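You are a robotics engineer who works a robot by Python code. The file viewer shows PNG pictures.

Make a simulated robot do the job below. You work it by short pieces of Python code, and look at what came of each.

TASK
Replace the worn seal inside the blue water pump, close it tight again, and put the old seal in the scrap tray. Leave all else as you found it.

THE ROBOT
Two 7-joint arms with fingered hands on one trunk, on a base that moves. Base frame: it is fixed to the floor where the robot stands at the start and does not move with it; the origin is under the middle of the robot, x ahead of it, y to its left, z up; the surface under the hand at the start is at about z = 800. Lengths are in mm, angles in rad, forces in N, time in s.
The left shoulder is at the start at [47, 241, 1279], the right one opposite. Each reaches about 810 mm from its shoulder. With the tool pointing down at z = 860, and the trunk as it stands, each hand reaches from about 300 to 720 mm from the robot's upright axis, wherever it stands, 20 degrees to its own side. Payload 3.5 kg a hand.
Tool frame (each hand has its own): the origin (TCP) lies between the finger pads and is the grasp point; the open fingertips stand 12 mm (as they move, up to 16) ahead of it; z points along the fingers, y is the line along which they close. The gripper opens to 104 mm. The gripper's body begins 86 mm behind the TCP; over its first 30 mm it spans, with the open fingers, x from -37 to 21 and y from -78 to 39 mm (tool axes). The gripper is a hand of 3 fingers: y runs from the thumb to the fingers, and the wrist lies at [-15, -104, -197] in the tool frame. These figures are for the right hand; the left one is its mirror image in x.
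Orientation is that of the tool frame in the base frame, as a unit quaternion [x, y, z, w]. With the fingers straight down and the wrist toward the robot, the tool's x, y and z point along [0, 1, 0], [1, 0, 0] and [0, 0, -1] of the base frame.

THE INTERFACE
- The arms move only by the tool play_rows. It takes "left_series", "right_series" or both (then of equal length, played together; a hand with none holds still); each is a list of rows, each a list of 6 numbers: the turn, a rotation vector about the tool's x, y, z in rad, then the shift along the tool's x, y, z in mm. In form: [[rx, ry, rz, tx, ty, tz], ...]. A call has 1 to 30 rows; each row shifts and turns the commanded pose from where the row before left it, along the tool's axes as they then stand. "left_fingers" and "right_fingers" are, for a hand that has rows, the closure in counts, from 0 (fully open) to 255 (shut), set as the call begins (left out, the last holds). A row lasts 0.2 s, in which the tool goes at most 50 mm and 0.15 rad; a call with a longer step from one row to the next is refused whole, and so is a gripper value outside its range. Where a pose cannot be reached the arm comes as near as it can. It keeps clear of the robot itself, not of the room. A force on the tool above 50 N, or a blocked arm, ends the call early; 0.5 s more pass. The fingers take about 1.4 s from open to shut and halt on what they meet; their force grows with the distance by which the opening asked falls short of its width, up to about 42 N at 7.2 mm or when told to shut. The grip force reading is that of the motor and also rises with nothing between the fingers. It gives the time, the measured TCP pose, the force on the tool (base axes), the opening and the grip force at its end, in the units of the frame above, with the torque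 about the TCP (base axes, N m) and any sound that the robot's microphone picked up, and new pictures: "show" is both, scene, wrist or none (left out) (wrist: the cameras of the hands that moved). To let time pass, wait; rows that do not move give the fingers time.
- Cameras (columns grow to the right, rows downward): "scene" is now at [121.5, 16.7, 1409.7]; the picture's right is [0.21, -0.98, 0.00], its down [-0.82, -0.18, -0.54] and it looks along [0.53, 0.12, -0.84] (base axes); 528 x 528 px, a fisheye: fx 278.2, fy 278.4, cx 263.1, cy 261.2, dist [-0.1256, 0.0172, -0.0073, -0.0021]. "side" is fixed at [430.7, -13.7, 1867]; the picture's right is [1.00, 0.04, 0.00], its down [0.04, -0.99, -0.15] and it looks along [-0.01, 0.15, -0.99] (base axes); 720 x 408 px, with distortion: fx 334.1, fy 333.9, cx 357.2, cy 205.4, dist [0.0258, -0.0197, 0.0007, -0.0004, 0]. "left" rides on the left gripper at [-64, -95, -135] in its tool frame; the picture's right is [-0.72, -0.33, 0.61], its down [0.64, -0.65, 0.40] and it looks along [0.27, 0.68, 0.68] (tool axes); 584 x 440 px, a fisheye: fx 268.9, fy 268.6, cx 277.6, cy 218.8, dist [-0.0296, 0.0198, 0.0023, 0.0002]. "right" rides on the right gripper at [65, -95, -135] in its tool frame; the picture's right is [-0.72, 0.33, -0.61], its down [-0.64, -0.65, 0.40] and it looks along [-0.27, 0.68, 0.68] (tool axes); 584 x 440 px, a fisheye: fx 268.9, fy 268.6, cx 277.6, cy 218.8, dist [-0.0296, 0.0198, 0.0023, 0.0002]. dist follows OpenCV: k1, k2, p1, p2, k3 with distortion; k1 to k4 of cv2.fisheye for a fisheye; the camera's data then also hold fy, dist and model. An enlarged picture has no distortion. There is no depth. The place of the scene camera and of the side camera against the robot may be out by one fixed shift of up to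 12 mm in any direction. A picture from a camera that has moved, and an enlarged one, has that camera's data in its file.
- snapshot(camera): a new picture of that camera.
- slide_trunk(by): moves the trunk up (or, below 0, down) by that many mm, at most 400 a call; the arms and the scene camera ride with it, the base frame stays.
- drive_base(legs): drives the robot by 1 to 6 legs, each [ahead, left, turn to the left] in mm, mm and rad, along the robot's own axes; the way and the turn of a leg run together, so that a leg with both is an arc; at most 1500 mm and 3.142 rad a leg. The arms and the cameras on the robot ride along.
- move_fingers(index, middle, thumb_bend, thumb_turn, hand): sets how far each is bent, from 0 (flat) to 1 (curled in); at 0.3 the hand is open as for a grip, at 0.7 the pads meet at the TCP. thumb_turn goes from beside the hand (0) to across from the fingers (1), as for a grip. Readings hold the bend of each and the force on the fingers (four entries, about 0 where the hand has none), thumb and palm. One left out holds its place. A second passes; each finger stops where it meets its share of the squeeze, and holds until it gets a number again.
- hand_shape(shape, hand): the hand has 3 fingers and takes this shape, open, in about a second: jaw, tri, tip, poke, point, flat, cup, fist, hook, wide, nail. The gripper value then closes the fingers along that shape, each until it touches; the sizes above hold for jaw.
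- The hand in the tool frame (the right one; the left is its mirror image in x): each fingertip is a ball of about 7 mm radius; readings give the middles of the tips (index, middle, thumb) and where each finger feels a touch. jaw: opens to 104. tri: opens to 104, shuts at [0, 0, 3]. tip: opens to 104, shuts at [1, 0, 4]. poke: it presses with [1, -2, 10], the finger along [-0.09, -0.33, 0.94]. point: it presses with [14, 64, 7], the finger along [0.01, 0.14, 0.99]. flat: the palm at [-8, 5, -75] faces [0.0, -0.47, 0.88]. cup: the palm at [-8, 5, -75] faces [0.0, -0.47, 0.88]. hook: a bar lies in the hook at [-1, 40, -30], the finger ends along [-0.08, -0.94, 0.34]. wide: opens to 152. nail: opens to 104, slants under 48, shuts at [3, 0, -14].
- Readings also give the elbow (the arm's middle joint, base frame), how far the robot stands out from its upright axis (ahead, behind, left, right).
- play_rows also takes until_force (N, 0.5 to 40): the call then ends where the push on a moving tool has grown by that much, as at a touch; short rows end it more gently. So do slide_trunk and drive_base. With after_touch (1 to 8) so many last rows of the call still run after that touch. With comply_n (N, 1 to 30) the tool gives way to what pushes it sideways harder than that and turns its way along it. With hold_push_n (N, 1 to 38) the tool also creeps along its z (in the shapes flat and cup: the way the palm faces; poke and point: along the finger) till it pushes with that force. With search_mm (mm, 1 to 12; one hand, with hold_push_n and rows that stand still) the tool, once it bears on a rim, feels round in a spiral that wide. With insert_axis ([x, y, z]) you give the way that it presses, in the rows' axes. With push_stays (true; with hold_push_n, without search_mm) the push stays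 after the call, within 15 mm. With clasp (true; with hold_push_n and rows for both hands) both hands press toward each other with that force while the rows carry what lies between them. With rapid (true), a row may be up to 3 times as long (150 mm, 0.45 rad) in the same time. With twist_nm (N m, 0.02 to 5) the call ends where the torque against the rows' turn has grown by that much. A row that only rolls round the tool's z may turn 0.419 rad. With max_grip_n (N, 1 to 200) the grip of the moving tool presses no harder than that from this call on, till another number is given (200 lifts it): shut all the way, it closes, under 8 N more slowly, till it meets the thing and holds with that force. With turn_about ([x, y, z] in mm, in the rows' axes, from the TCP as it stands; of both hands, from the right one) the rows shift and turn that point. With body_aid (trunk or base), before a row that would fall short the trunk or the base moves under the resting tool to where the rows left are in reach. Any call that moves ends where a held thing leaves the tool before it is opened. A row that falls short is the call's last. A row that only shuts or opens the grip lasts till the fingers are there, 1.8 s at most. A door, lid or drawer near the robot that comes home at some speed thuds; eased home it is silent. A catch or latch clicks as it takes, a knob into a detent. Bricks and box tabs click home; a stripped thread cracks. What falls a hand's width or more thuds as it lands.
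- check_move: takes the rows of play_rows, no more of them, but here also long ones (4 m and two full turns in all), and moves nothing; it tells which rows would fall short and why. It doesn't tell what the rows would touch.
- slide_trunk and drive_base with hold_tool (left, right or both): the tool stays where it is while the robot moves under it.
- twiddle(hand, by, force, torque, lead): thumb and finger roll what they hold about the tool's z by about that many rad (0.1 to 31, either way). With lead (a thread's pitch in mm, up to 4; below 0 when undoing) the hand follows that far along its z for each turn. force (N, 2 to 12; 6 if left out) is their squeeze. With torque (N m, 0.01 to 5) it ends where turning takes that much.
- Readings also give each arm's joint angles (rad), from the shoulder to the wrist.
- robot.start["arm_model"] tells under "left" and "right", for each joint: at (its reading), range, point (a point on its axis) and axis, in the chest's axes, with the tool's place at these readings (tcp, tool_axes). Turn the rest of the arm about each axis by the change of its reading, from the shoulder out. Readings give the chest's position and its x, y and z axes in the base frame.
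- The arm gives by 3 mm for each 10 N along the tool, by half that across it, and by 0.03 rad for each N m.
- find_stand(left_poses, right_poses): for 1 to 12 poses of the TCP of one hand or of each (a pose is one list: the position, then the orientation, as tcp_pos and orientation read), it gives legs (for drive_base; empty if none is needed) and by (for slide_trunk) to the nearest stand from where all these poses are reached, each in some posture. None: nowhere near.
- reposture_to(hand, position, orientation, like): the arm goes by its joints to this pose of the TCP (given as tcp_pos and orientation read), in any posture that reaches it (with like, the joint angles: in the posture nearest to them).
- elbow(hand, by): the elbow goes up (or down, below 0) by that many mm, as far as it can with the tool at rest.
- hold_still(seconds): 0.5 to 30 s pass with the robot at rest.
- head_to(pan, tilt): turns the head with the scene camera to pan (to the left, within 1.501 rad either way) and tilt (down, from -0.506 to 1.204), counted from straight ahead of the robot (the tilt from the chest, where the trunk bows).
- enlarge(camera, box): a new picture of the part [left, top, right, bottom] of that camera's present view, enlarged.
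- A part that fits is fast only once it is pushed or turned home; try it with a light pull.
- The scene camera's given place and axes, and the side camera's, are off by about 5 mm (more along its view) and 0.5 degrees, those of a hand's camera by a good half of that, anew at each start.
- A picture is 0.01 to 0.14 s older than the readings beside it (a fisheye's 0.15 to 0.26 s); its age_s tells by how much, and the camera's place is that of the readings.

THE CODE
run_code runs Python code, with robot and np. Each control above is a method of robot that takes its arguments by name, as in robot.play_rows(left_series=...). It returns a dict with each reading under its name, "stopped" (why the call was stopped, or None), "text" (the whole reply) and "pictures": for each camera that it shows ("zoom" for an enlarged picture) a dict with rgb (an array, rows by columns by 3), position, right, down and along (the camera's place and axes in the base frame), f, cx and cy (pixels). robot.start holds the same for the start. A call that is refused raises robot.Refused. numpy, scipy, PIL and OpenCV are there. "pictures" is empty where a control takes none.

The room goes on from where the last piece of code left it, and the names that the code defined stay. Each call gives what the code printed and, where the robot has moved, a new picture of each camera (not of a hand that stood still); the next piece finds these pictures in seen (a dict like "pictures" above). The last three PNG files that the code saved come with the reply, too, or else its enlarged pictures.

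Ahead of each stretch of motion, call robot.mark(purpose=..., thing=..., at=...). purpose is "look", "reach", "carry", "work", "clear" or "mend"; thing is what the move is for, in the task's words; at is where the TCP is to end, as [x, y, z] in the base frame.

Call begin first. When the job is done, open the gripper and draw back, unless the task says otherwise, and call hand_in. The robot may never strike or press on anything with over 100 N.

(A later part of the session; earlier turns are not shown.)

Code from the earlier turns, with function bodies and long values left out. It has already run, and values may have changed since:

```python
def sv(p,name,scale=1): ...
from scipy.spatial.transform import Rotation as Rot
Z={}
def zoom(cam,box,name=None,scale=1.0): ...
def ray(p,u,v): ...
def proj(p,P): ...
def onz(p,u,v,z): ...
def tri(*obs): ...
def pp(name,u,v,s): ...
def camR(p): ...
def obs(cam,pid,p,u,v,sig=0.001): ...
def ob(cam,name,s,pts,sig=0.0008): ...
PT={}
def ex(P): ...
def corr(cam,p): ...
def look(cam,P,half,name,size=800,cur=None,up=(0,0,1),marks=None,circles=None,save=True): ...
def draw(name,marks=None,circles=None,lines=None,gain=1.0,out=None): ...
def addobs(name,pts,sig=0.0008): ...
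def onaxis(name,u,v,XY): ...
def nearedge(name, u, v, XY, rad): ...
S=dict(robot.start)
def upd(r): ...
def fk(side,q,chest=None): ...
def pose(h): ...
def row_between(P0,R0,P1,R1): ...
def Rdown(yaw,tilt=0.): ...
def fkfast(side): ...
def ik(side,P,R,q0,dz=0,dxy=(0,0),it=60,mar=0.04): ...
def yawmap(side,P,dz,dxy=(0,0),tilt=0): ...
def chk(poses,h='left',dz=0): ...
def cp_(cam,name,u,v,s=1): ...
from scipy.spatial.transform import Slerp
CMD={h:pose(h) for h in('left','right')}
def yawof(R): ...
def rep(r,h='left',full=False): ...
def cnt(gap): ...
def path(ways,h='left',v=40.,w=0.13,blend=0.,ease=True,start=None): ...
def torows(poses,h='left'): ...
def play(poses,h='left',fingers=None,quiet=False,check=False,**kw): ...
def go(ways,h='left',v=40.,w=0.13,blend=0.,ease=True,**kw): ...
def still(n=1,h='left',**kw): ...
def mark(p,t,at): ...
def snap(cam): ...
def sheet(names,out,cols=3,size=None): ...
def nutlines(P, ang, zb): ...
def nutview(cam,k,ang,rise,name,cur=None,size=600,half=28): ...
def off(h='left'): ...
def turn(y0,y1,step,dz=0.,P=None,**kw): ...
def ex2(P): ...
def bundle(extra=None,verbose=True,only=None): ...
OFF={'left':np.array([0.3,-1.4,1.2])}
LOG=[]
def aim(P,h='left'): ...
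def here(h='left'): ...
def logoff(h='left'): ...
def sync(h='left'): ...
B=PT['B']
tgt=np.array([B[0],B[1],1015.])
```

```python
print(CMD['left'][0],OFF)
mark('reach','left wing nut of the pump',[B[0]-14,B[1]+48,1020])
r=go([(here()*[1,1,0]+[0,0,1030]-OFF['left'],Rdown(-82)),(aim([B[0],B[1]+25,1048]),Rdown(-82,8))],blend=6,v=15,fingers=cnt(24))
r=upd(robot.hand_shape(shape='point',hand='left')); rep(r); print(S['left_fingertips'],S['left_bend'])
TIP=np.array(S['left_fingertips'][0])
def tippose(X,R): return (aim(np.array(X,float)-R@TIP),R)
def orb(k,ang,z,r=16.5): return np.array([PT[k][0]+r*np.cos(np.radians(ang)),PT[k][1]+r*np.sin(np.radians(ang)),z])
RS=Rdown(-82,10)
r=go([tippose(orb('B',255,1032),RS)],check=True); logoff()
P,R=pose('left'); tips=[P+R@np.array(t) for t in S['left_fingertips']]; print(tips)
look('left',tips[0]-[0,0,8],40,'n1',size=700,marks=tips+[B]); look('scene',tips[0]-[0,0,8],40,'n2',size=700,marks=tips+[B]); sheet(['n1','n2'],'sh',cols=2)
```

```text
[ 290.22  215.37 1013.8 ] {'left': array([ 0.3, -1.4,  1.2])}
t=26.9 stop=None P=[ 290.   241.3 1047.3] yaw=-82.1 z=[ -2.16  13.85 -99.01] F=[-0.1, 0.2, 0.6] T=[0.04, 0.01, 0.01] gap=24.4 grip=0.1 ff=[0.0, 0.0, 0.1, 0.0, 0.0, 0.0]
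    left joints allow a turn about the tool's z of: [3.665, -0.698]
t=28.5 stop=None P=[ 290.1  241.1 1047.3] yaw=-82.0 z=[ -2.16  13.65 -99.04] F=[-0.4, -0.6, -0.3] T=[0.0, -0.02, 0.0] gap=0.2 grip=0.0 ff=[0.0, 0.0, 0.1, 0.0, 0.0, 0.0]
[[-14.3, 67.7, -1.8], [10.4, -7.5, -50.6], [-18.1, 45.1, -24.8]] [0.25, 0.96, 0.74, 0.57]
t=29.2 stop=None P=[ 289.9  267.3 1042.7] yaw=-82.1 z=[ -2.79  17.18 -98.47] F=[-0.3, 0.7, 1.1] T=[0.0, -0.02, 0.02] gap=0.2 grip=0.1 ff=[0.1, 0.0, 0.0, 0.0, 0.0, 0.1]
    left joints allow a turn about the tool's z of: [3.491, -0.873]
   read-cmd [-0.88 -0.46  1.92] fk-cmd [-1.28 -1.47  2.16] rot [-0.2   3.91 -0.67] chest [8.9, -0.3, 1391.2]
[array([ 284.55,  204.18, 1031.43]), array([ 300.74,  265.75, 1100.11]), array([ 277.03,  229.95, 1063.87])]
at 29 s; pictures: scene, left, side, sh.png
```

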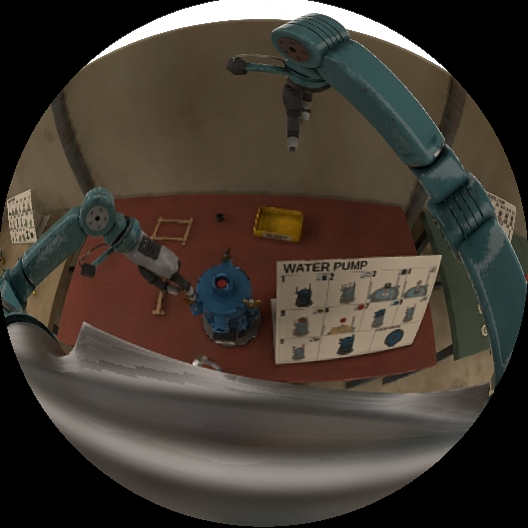

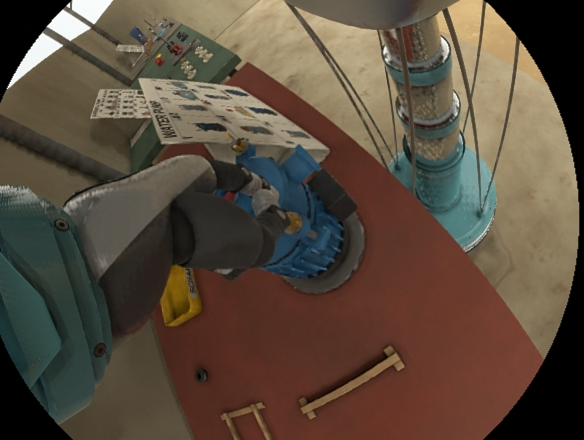

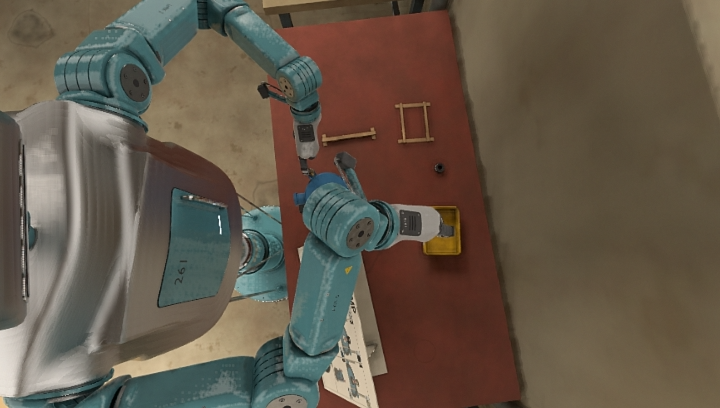

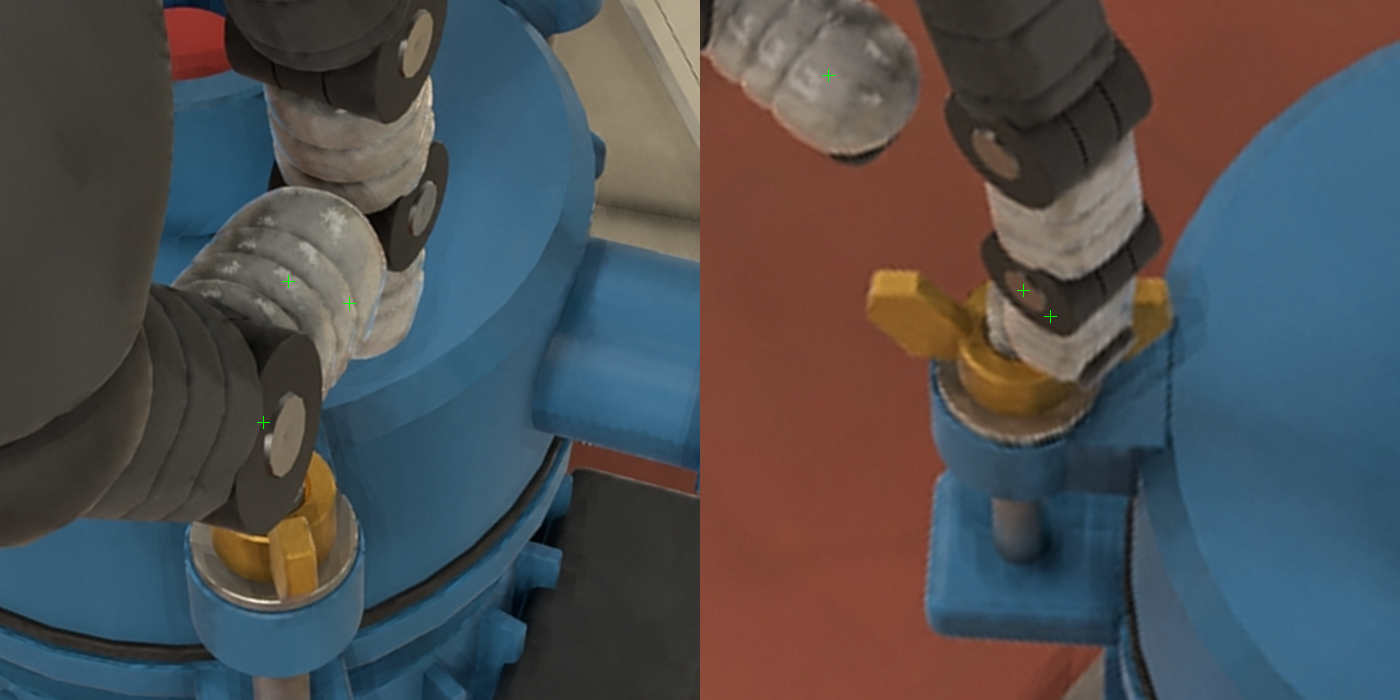

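```python
print(S['left_fingertips'],S['left_bend'])
TIP=np.array(S['left_fingertips'][0])
ZN=PT['B'][2]-18.2   # seated nut's bottom
mark('reach','left wing nut of the pump',orb('B',255,ZN+13.5)-RS@TIP)
r=go([tippose(orb('B',255,1027),RS),tippose(orb('B',255,ZN+13.5),RS)],v=6,until_force=5); logoff(); print(S['left_fingertips'])
def spin(k,a0,a1,z0,z1,R,r=17.3,step=30,**kw):
    n=int(np.ceil(abs(a1-a0)/step)); ps=[]
    for i in range(1,n+1):
        t=i/n; rr=r if i<n else 16.5
        ps.append(tippose(orb(k,a0+(a1-a0)*t,z0+(z1-z0)*t,rr),R))
    return play(ps,**kw)
def tipnow(): 
    P,R=pose('left'); return P+R@np.array(S['left_fingertips'][0])
def polar(k,X): d=np.array(X)-PT[k]; return round(np.hypot(d[0],d[1]),1),round(np.degrees(np.arctan2(d[1],d[0]))%360,1),round(X[2],1)
print(polar('B',tipnow()))
mark('work','left wing nut of the pump',orb('B',255,ZN+15)-RS@TIP)
r=spin('B',255,255+360+27,ZN+13.5,ZN+15,RS,step=22); print(S['left_fingertips'],polar('B',tipnow()))
nutview('left','B',135,1.25,'n1',size=700,half=30); nutview('scene','B',135,1.25,'n2',size=700,half=30); sheet(['n1','n2'],'sh',cols=2)
```

```text
[[-14.0, 62.8, 0.4], [10.3, -7.0, -57.1], [-18.0, 31.0, -26.9]] [0.29, 1.0, 0.99, 0.87]
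t=30.7 stop=None P=[ 292.5  261.4 1024.7] yaw=-82.1 z=[ -2.79  17.18 -98.47] F=[-0.5, 0.0, 0.2] T=[0.0, 0.03, -0.02] gap=0.2 grip=0.0 ff=[0.0, 0.0, 0.0, 0.1, 0.0, 0.1]
    left joints allow a turn about the tool's z of: [3.491, -1.222]
   read-cmd [ 1.29 -1.16  1.86] fk-cmd [ 0.01 -1.41  2.02] rot [-0.2   3.91 -0.67] chest [9.1, -0.5, 1391.2]
[[-14.0, 62.8, 0.4], [10.3, -7.0, -57.1], [-18.0, 31.0, -26.9]]
(np.float64(16.1), np.float64(257.9), np.float64(1013.4))
t=34.8 stop=None P=[ 299.3  260.9 1027.5] yaw=-82.1 z=[ -2.79  17.18 -98.47] F=[-0.8, 1.0, -0.7] T=[-0.02, 0.0, 0.04] gap=0.2 grip=0.0 ff=[0.3, 0.1, 0.0, 0.0, 0.0, 0.0]
    left joints allow a turn about the tool's z of: [3.491, -2.618]
[[-12.7, 64.3, -1.0], [10.3, -7.0, -57.1], [-18.0, 31.0, -26.9]] (np.float64(18.4), np.float64(285.6), np.float64(1017.3))
at 35 s; pictures: scene, left, side, sh.png
```

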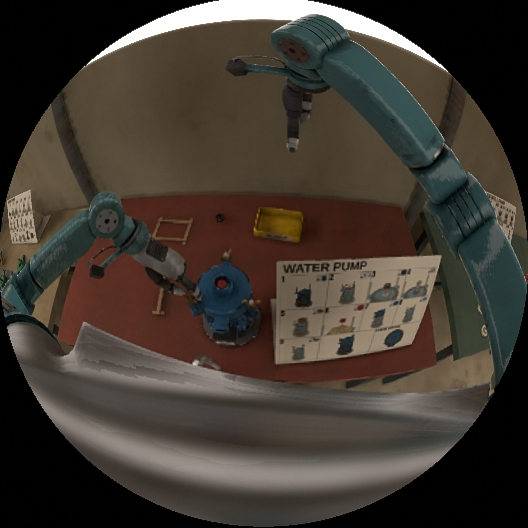

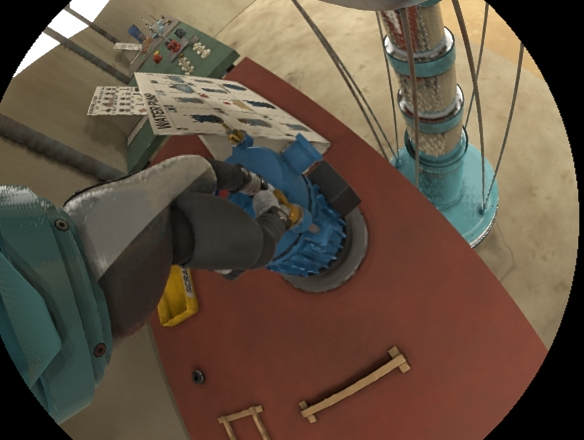

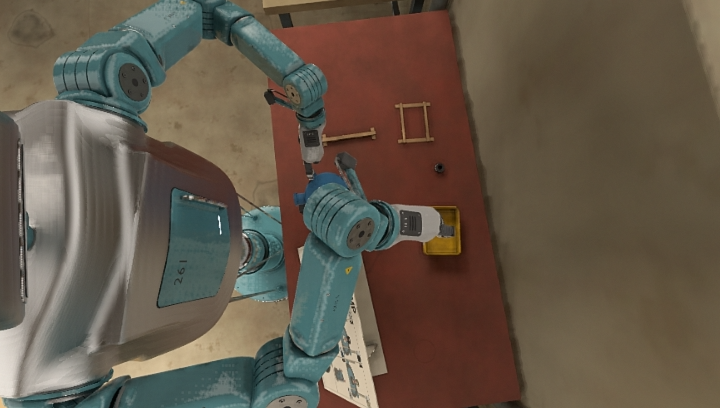

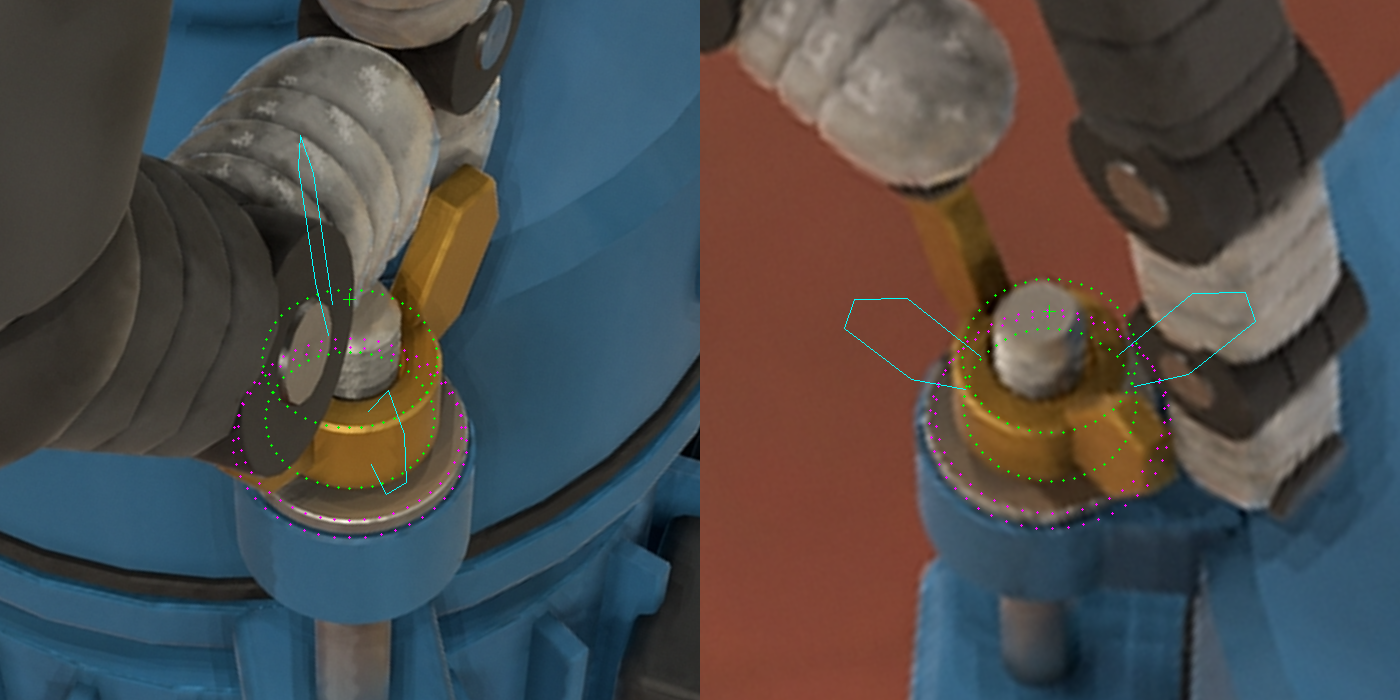

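```python
look('left',[B[0],B[1],ZN+6],16,'n0',size=700)
def spin(k,a0,a1,z0,z1,R,r=15.,step=30,rend=None,**kw):
    n=int(np.ceil(abs(a1-a0)/step)); ps=[]
    for i in range(1,n+1):
        t=i/n; rr=r if (i<n or rend is None) else rend
        ps.append(tippose(orb(k,a0+(a1-a0)*t,z0+(z1-z0)*t,rr),R))
    return play(ps,**kw)
mark('work','left wing nut of the pump',orb('B',282,ZN+15.5,14.5)-RS@TIP)
a=282
for a1 in(282+180,282+270,282+360):
    r=spin('B',a,a1,ZN+15,ZN+15,RS,r=14.5,step=22.5); a=a1; print(a1%360,S['left_fingertips'][0],polar('B',tipnow()))
nutview('left','B',135,2.,'n1',size=700,half=30); nutview('scene','B',135,2,'n2',size=700,half=30); look('left',[B[0],B[1],ZN+6],16,'n3',size=700); sheet(['n1','n2','n0','n3'],'sh',cols=2)
```

```text
t=36.9 stop=None P=[ 295.2  292.7 1026.9] yaw=-81.6 z=[ -2.45  17.   -98.51] F=[4.0, 0.1, 0.3] T=[-0.06, -0.03, 0.2] gap=95.8 grip=0.0 ff=[3.2, 0.1, 0.0, 0.0, 0.0, 0.1]
    left joints allow a turn about the tool's z of: [3.316, -2.793]
    left_touch [[-17.1, 65.4, -1.1], None, None]
102 [-12.1, 63.5, 0.2] (np.float64(15.2), np.float64(83.0), np.float64(1015.8))
t=38.3 stop=None P=[ 281.1  275.5 1025.8] yaw=-82.0 z=[ -2.82  17.37 -98.44] F=[-0.4, 3.3, 0.4] T=[0.03, 0.01, -0.01] gap=95.8 grip=0.0 ff=[2.5, 0.1, 0.0, 0.0, 0.0, 0.1]
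    left joints allow a turn about the tool's z of: [3.491, -1.047]
    left_touch [[-12.7, 65.3, -1.9], None, None]
192 [-15.9, 59.7, 0.4] (np.float64(17.0), np.float64(176.0), np.float64(1015.0))
t=39.7 stop=None P=[ 298.3  263.  1025.9] yaw=-82.4 z=[ -2.74  17.19 -98.47] F=[-2.9, -0.3, -0.6] T=[-0.02, 0.02, -0.15] gap=0.0 grip=0.1 ff=[2.2, 0.0, 0.0, 0.0, 0.0, 0.1]
    left joints allow a turn about the tool's z of: [3.491, -2.618]
    left_touch [[-9.4, 62.8, -2.9], None, None]
282 [-15.2, 66.3, -1.2] (np.float64(18.0), np.float64(274.3), np.float64(1015.6))
at 40 s; pictures: scene, side, sh.png
```

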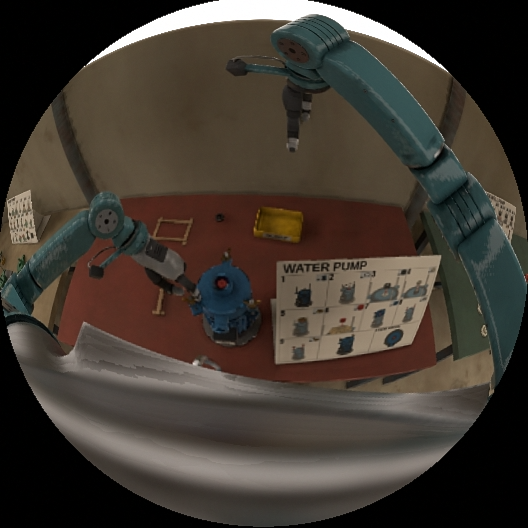

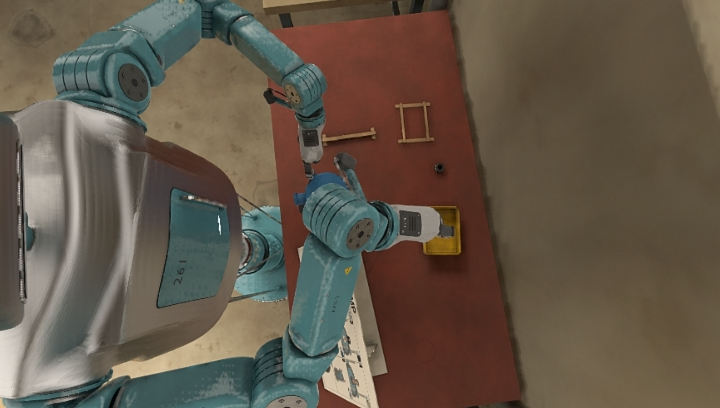

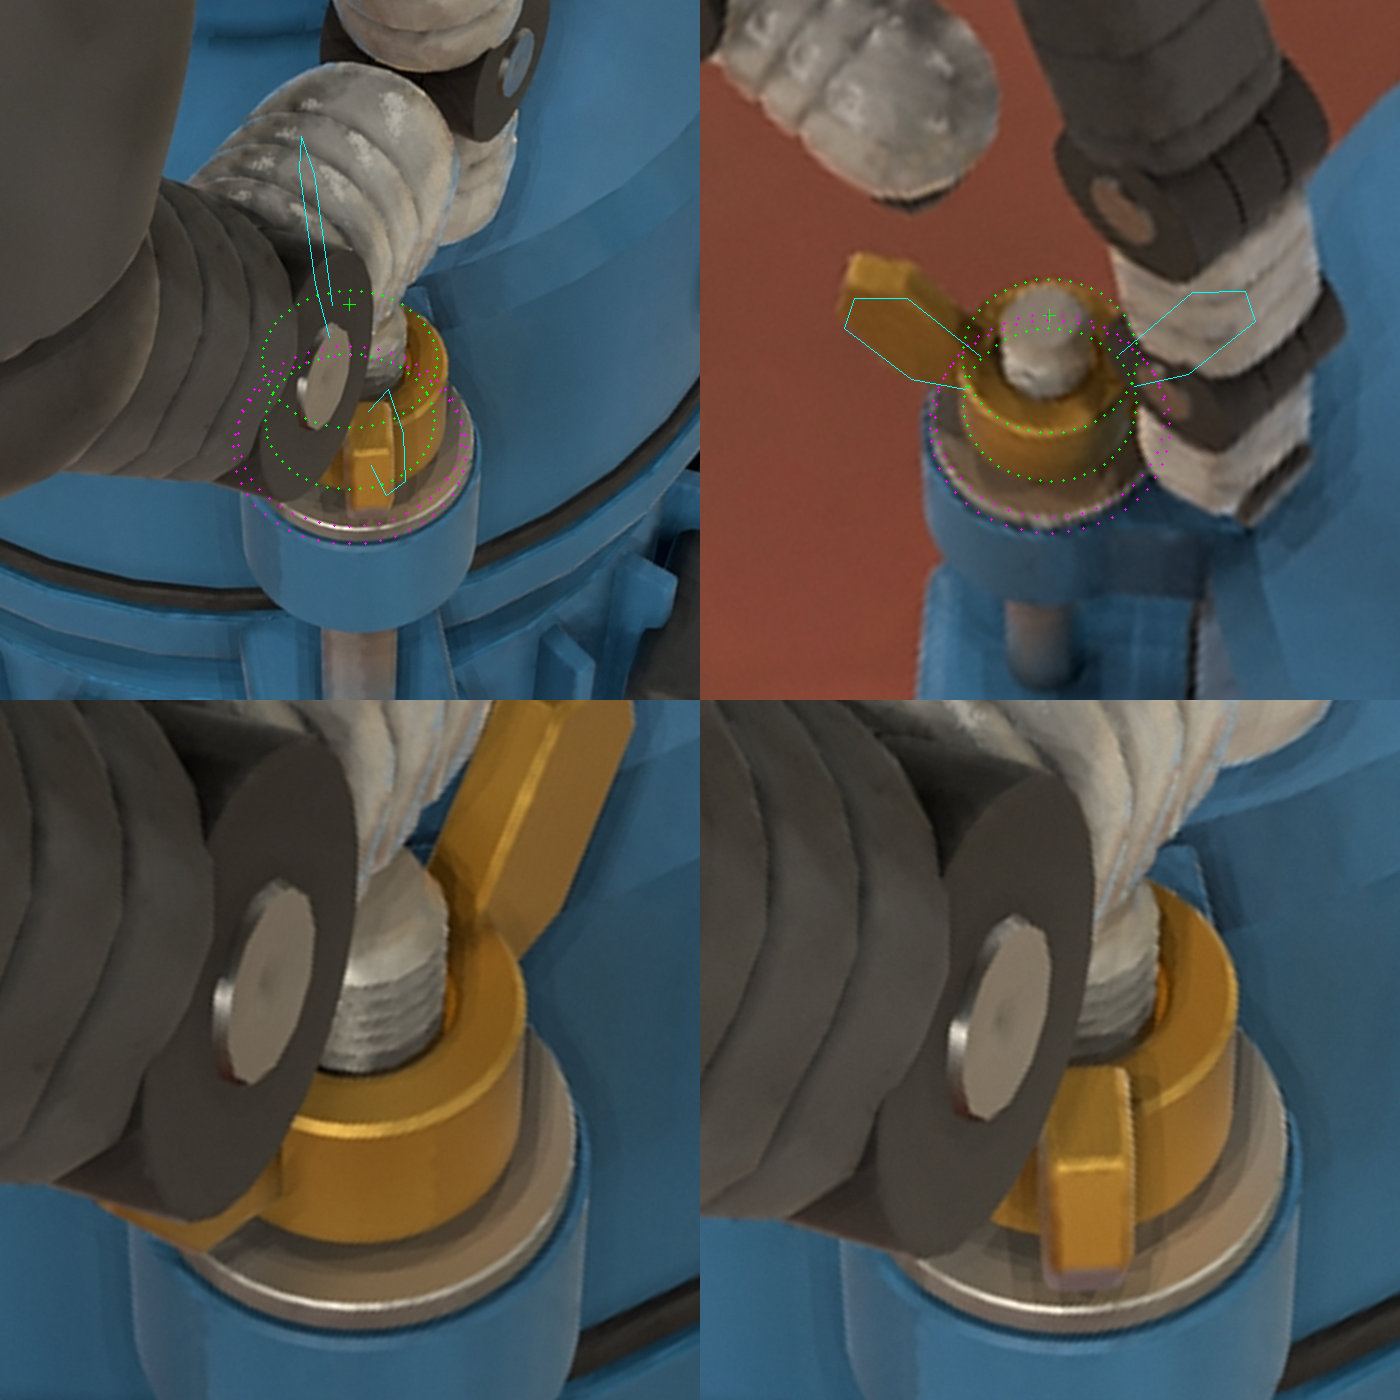

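```python
mark('work','left wing nut of the pump',orb('B',102,ZN+19,14)-RS@TIP)
r=spin('B',282,282+900,ZN+15.3,ZN+19,RS,r=14,step=30); print(S['left_fingertips'][0],polar('B',tipnow()))
nutview('left','B',122,6.1,'n1',size=700,half=26); nutview('scene','B',122,6.1,'n2',size=700,half=26); sheet(['n1','n2'],'sh',cols=2)
```

```text
t=46.5 stop=None P=[ 295.2  289.2 1033. ] yaw=-81.8 z=[ -2.57  16.4  -98.61] F=[0.5, -1.4, 3.6] T=[-0.32, 0.01, 0.05] gap=0.0 grip=0.0 ff=[4.2, 0.0, 0.0, 0.1, 0.1, 0.1]
    left joints allow a turn about the tool's z of: [3.316, -1.222]
    left_touch [[-14.5, 72.8, 2.8], None, None]
[-12.6, 67.0, -2.0] (np.float64(7.9), np.float64(78.0), np.float64(1023.9))
at 46 s; pictures: scene, left, side, sh.png
```

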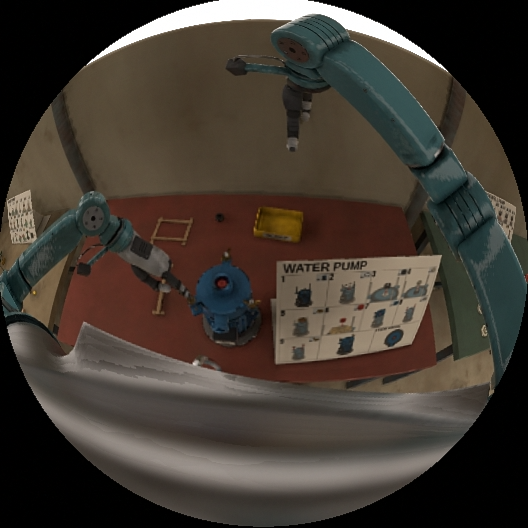

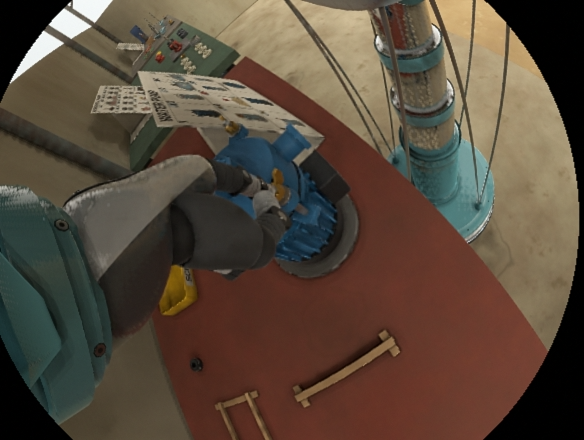

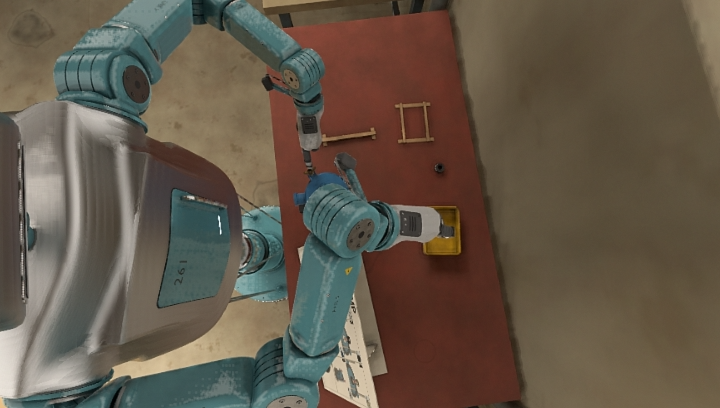

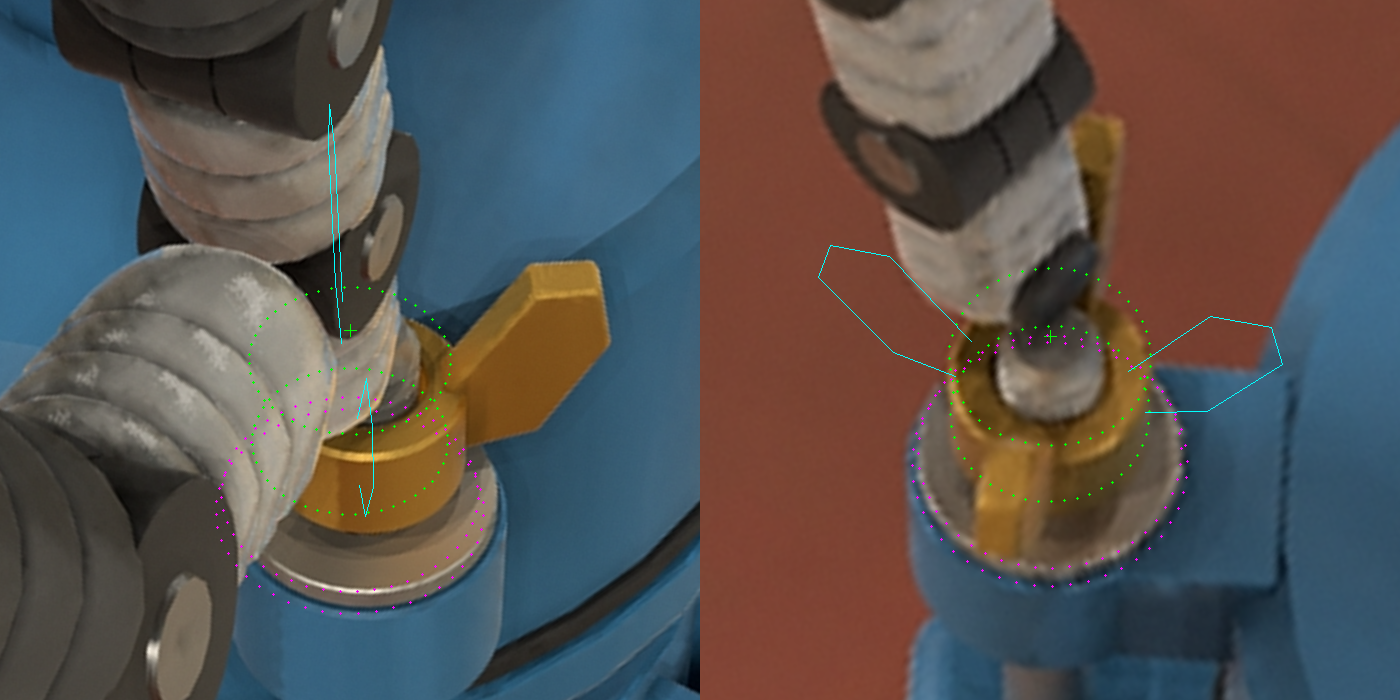

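```python
for n,h,w in(('n0',(372,430),(372,608)),('n3',(385,413),(385,608)),('n1',(362,457),(358,590))):
    print(n,nearedge(n,*h,B,7.4)-nearedge(n,*w,B,9.9)-9.0)
look('left',[B[0],B[1],ZN+12],22,'n4',size=900)
look('scene',[B[0],B[1],ZN+25],45,'n5',size=900)
look('right',[B[0],B[1],ZN+25],45,'n6',size=700)
```

```text
n0 1.3700000000000045
n3 2.5299999999999727
n1 3.3999999999999773
at 46 s; pictures: n4.png, n5.png, n6.png
```

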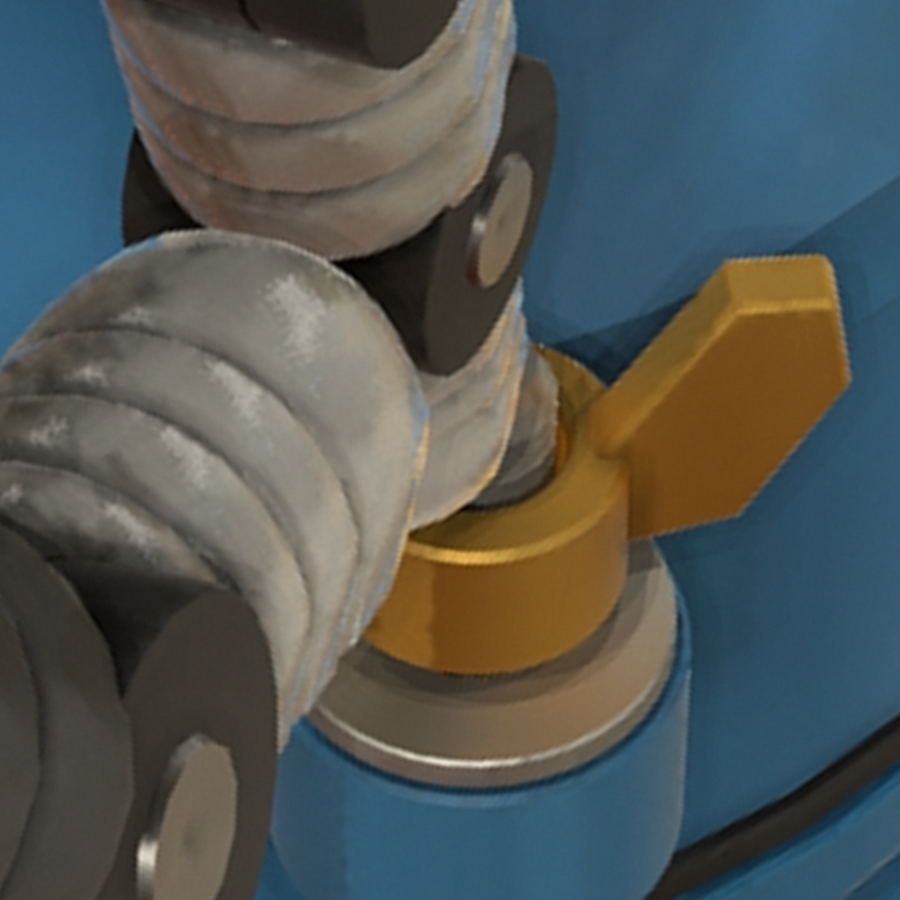

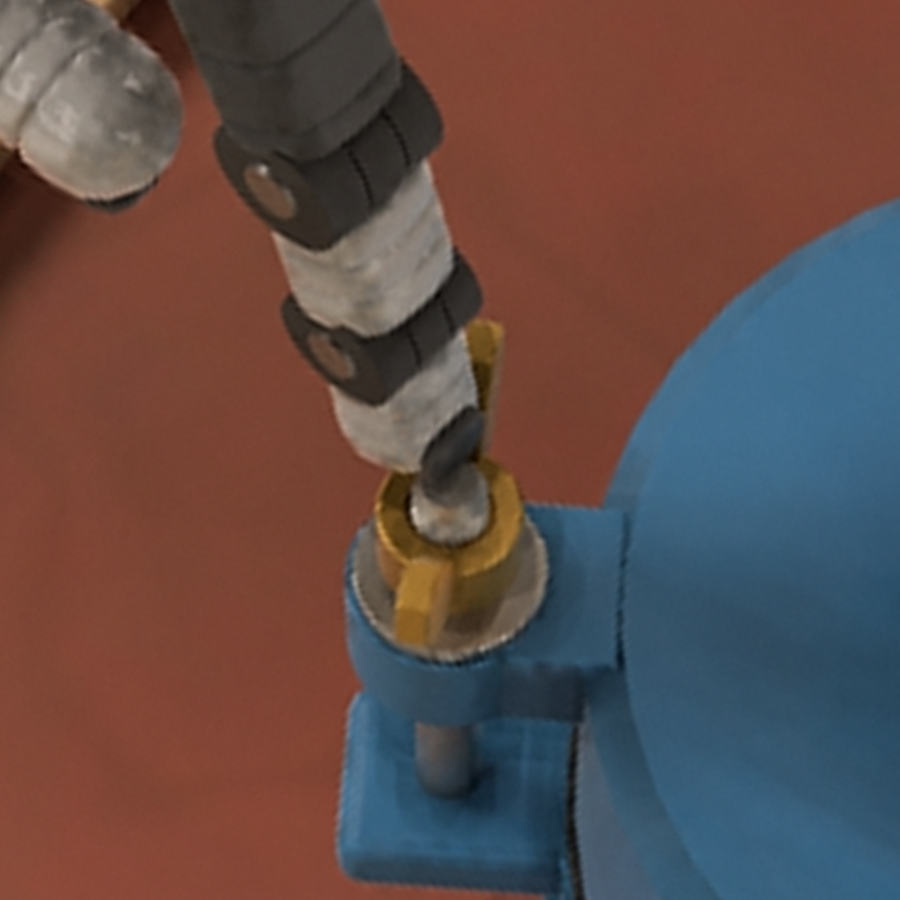

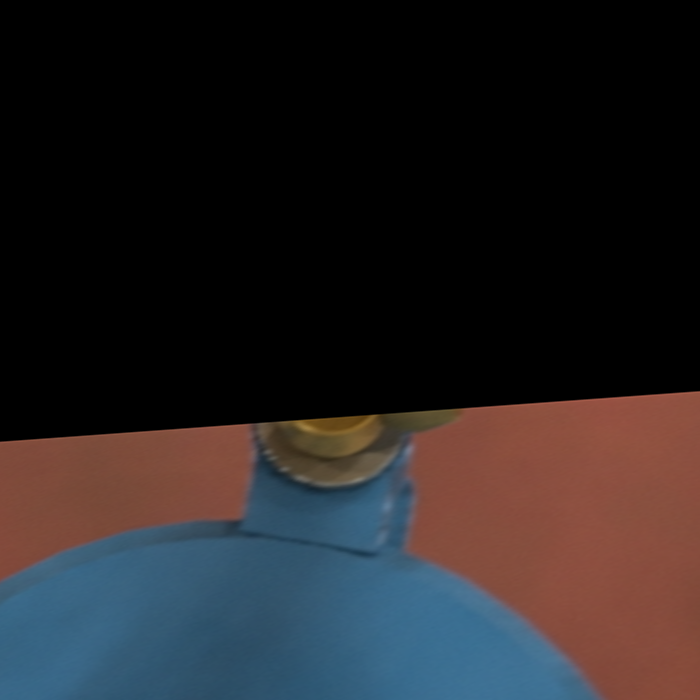

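```python
rise={'A':0.2,'B':3.4,'C':0.}
mark('mend','left wing nut of the pump',orb('B',170,ZN+13.4,15.5)-RS@TIP)
z=ZN+rise['B']+9.8
r=play([tippose(orb('B',112,ZN+20,19),RS),tippose(orb('B',128,ZN+17,19),RS),tippose(orb('B',148,z,17.5),RS),tippose(orb('B',170,z,15.5),RS)]); print(S['left_fingertips'][0],polar('B',tipnow()))
mark('work','left wing nut of the pump',orb('B',160,z+1.3,15.5)-RS@TIP)
r=spin('B',170,170+350,z,z+1.2,RS,r=15.3,step=25); print(S['left_fingertips'][0],polar('B',tipnow()))
look('left',[B[0],B[1],ZN+12],22,'n1',size=750); nutview('scene','B',5,4.6,'n2',size=750,half=26); sheet(['n1','n2'],'sh',cols=2)
```

```text
t=47.7 stop=None P=[ 278.8  279.1 1024.6] yaw=-82.2 z=[ -2.59  17.39 -98.44] F=[-0.4, 0.0, 0.6] T=[-0.01, 0.06, -0.02] gap=96.2 grip=0.0 ff=[0.0, 0.0, 0.1, 0.0, 0.0, 0.0]
    left joints allow a turn about the tool's z of: [3.491, -1.047]
[-14.0, 62.8, 0.2] (np.float64(17.3), np.float64(173.3), np.float64(1013.4))
t=51.0 stop=None P=[ 282.   283.1 1026. ] yaw=-81.7 z=[ -2.66  17.39 -98.44] F=[1.7, 1.9, -0.4] T=[0.0, -0.02, 0.1] gap=96.2 grip=0.1 ff=[2.1, 0.1, 0.0, 0.0, 0.0, 0.0]
    left joints allow a turn about the tool's z of: [3.491, -1.047]
    left_touch [[-16.7, 62.8, -7.1], None, None]
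[-13.8, 56.1, 1.7] (np.float64(19.1), np.float64(138.1), np.float64(1014.5))
at 52 s; pictures: scene, left, side, sh.png
```

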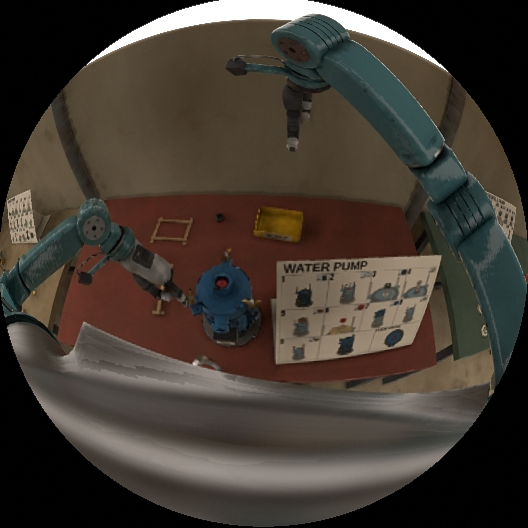

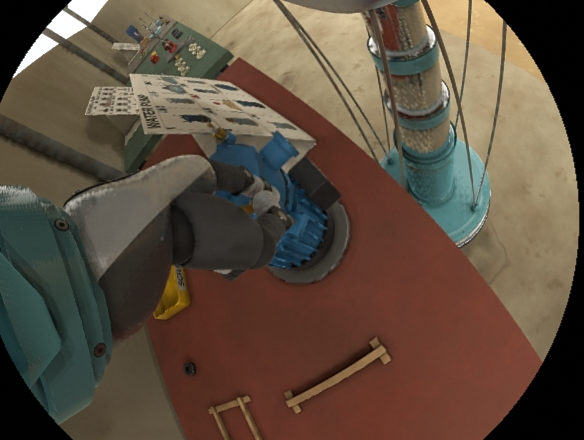

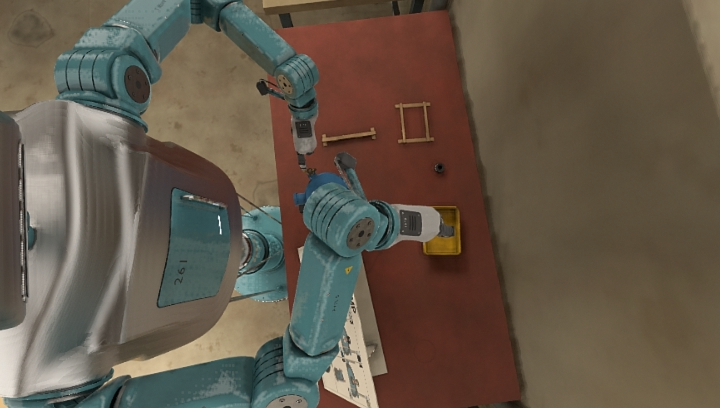

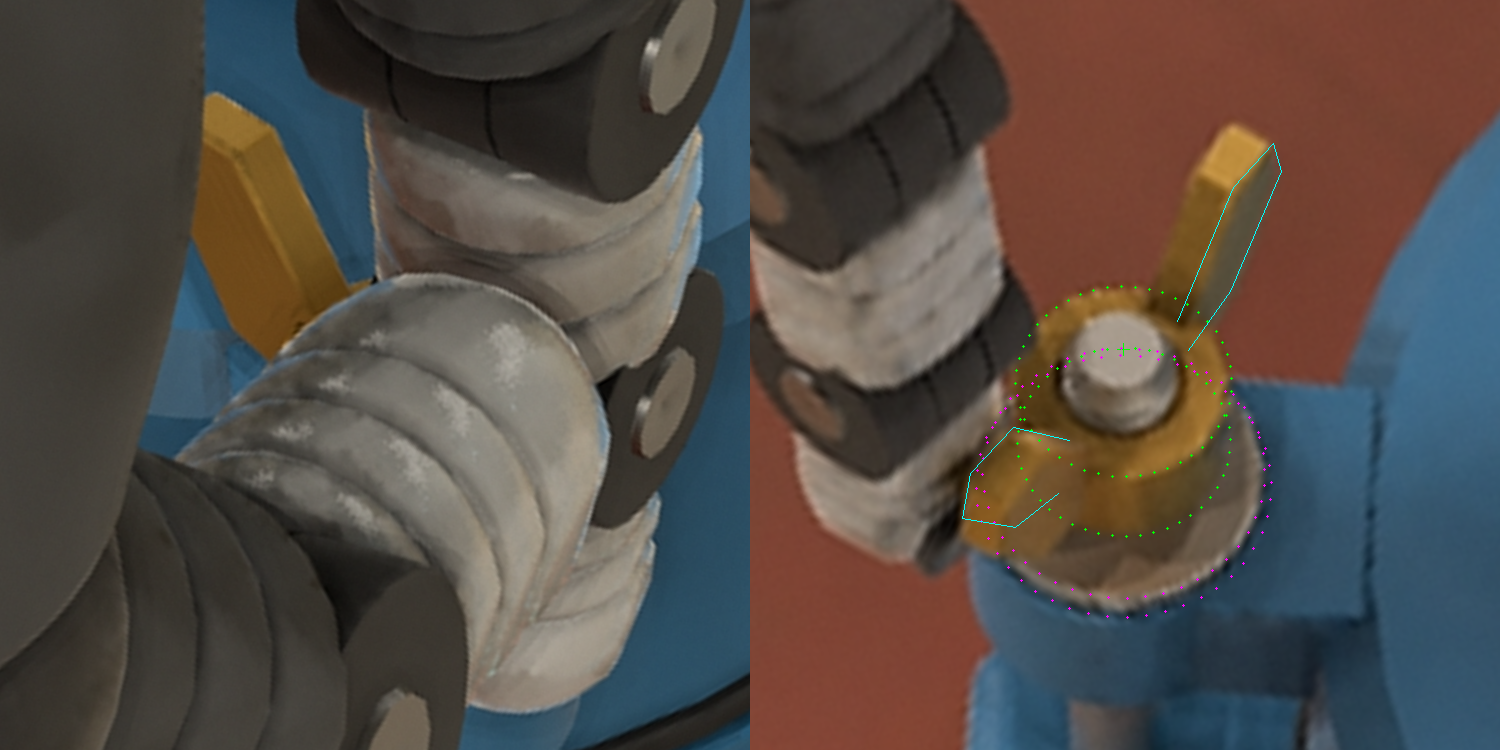

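```python
P,R=pose('left')
for nm,l,s_ in(('DIP',(665,403),(53,397)),('PIP',(677,55),(5,180))):
    X,e=tri((Z['n1'],*l),(Z['n2'],*s_)); print(nm,R.T@(X-P),e)
print(S['left_fingertips'][0],S['left_bend'])
```

```text
DIP [-22.91  56.61 -13.82] [0.42, 0.42]
PIP [-23.    49.28 -39.43] [0.49, 0.49]
[-13.8, 56.1, 1.7] [0.33, 1.0, 0.99, 0.87]
at 52 s; pictures: none, as the robot has not moved
```

```python
def ball(k,th,zb,R,sg=1,gain=1.0,load=1.0,rho=12.8,zrel=10.):
    # commanded ball centre that drives a wing to heading th (sg +1 anticlockwise)
    e=np.array([np.cos(np.radians(th)),np.sin(np.radians(th)),0]); t=sg*np.array([-e[1],e[0],0])
    xh=R[:,0]*[1,1,0]; yh=R[:,1]*[1,1,0]; xh/=np.linalg.norm(xh); yh/=np.linalg.norm(yh)
    d=rho*e-9.2*t+load*(1.8*(t@xh)*xh+4.5*(t@yh)*yh)
    return np.array([PT[k][0],PT[k][1],zb+zrel])+gain*d
def spin2(k,th0,th1,r0,r1,R0,R1=None,step=30,gain=1.06,**kw):
    sg=np.sign(th1-th0); n=int(np.ceil(abs(th1-th0)/step-1e-6)); ps=[]; R1=R0 if R1 is None else R1
    sl=Slerp([0,1],Rot.from_matrix([R0,R1]))
    for i in range(1,n+1):
        t=i/n; R=sl(min(1,t*3)).as_matrix(); g=1.0 if (i==n or i%30==0) else gain
        ps.append(tippose(ball(k,th0+(th1-th0)*t,ZN+r0+(r1-r0)*t,R,sg,g),R))
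    r=play(ps,**kw); print('   tip',S['left_fingertips'][0],polar(k,tipnow())); return r
RS2=Rdown(-82,3)
mark('work','left wing nut of the pump',ball('B',1092,ZN+7.8,RS2)-RS2@TIP)
r=spin2('B',192,192+900,4.6,7.8,RS,RS2)
look('left',[B[0],B[1],ZN+14],22,'n1',size=750); nutview('scene','B',12,7.8,'n2',size=750,half=26); sheet(['n1','n2'],'sh',cols=2)
```

```text
t=58.5 stop=None P=[ 309.4  276.1 1020.6] yaw=-82.1 z=[ -0.94   4.95 -99.87] F=[-0.4, -0.1, -0.5] T=[-0.03, -0.01, -0.03] gap=0.0 grip=0.1 ff=[0.0, 0.1, 0.1, 0.0, 0.0, 0.1]
    left joints allow a turn about the tool's z of: [2.967, -2.793]
   tip [-13.9, 62.7, 0.3] (np.float64(13.9), np.float64(352.5), np.float64(1017.2))
at 59 s; pictures: scene, left, side, sh.png
```

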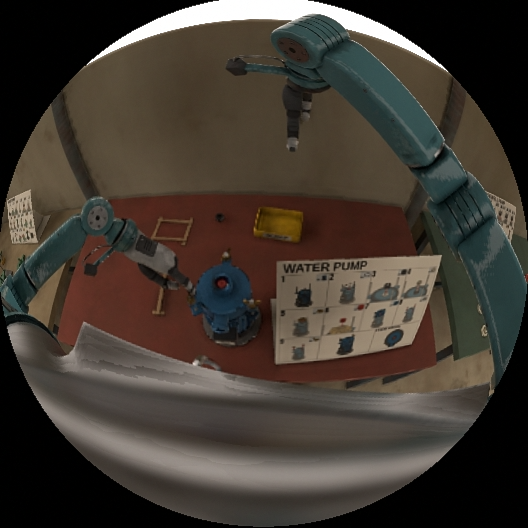

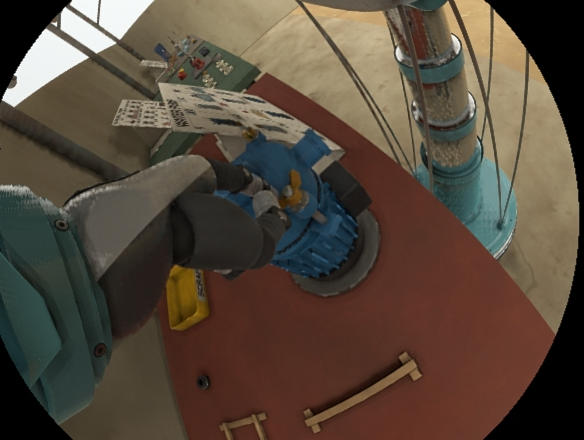

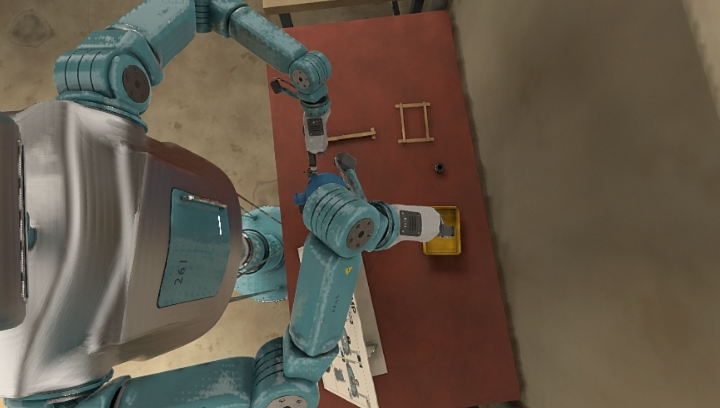

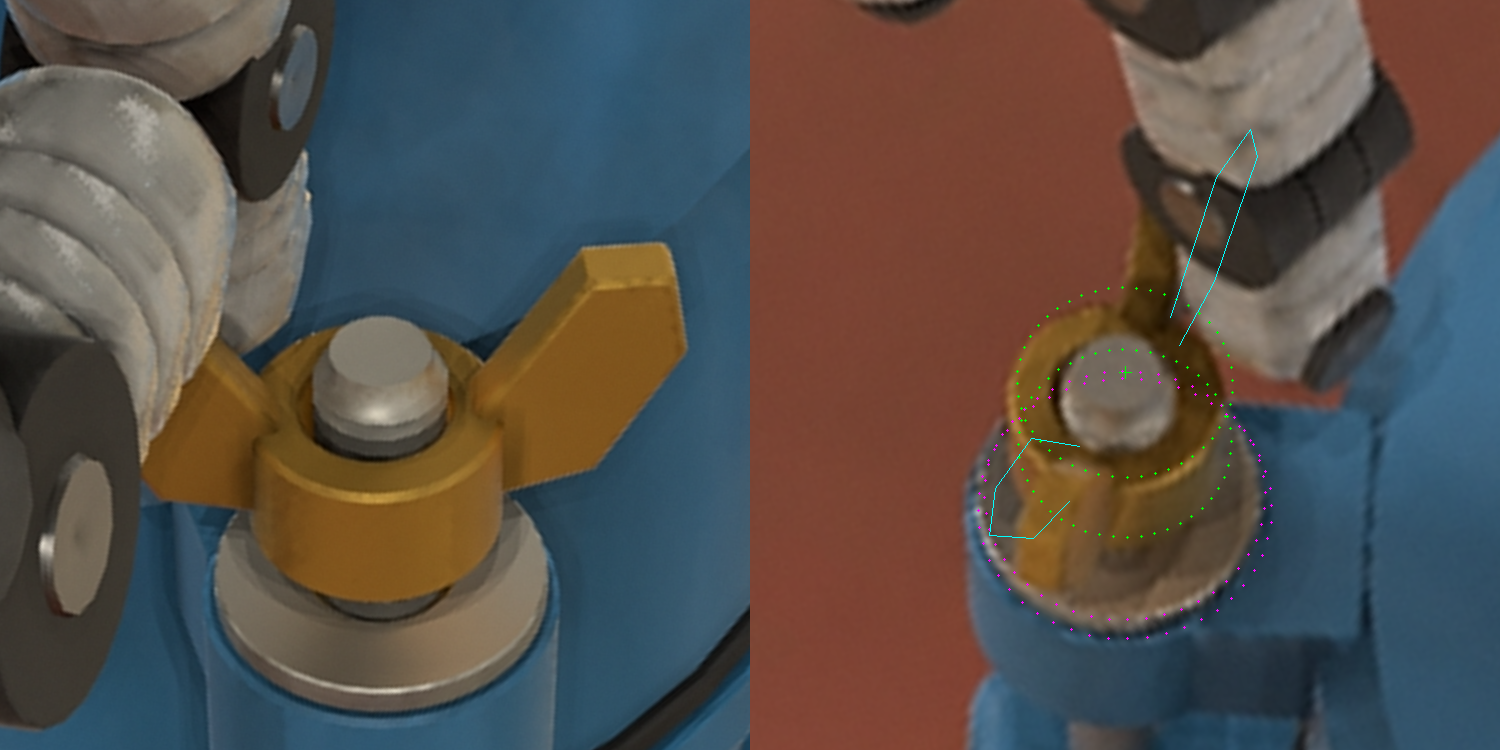

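```python
def risefrom(n,k,h,w): return round(nearedge(n,*h,PT[k],7.4)-nearedge(n,*w,PT[k],9.9)-9.0,2)
print(risefrom('n1','B',(378,497),(380,692)), onaxis('n1',381,354,B), nearedge('n1',378,497,B,7.4), nearedge('n1',378,602,B,7.5),nearedge('n1',380,692,B,9.9))
X,e=tri((Z['n1'],626,255),(Z['n2'],1040-750,545)); print(X,e,polar('B',X))
```

```text
5.08 (np.float64(1014.89), 0.38) 1010.51 1001.75 996.43
[ 276.55  207.51 1021.17] [1.09, 1.09] (np.float64(15.4), np.float64(204.8), np.float64(1021.2))
at 59 s; pictures: none, as the robot has not moved
```

```python
mark('work','left wing nut of the pump',ball('B',180,ZN+3.5,RS2)-RS2@TIP)
r=spin2('B',12,175,4.0,3.5,RS2,step=20,gain=1.02)
look('left',[B[0],B[1],ZN+14],22,'n1',size=750); nutview('scene','B',175,5.1,'n2',size=750,half=26); sheet(['n1','n2'],'sh',cols=2)
```

```text
t=60.6 stop=None P=[ 283.7  283.  1016.9] yaw=-82.1 z=[ -0.94   4.95 -99.87] F=[-0.3, -0.5, 0.4] T=[-0.02, 0.0, -0.1] gap=96.2 grip=0.1 ff=[0.9, 0.1, 0.0, 0.0, 0.1, 0.1]
    left joints allow a turn about the tool's z of: [3.491, -1.396]
    left_touch [[-9.3, 66.5, 1.3], None, None]
   tip [-14.4, 61.9, 1.0] (np.float64(13.9), np.float64(155.0), np.float64(1012.8))
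at 61 s; pictures: scene, left, side, sh.png
```

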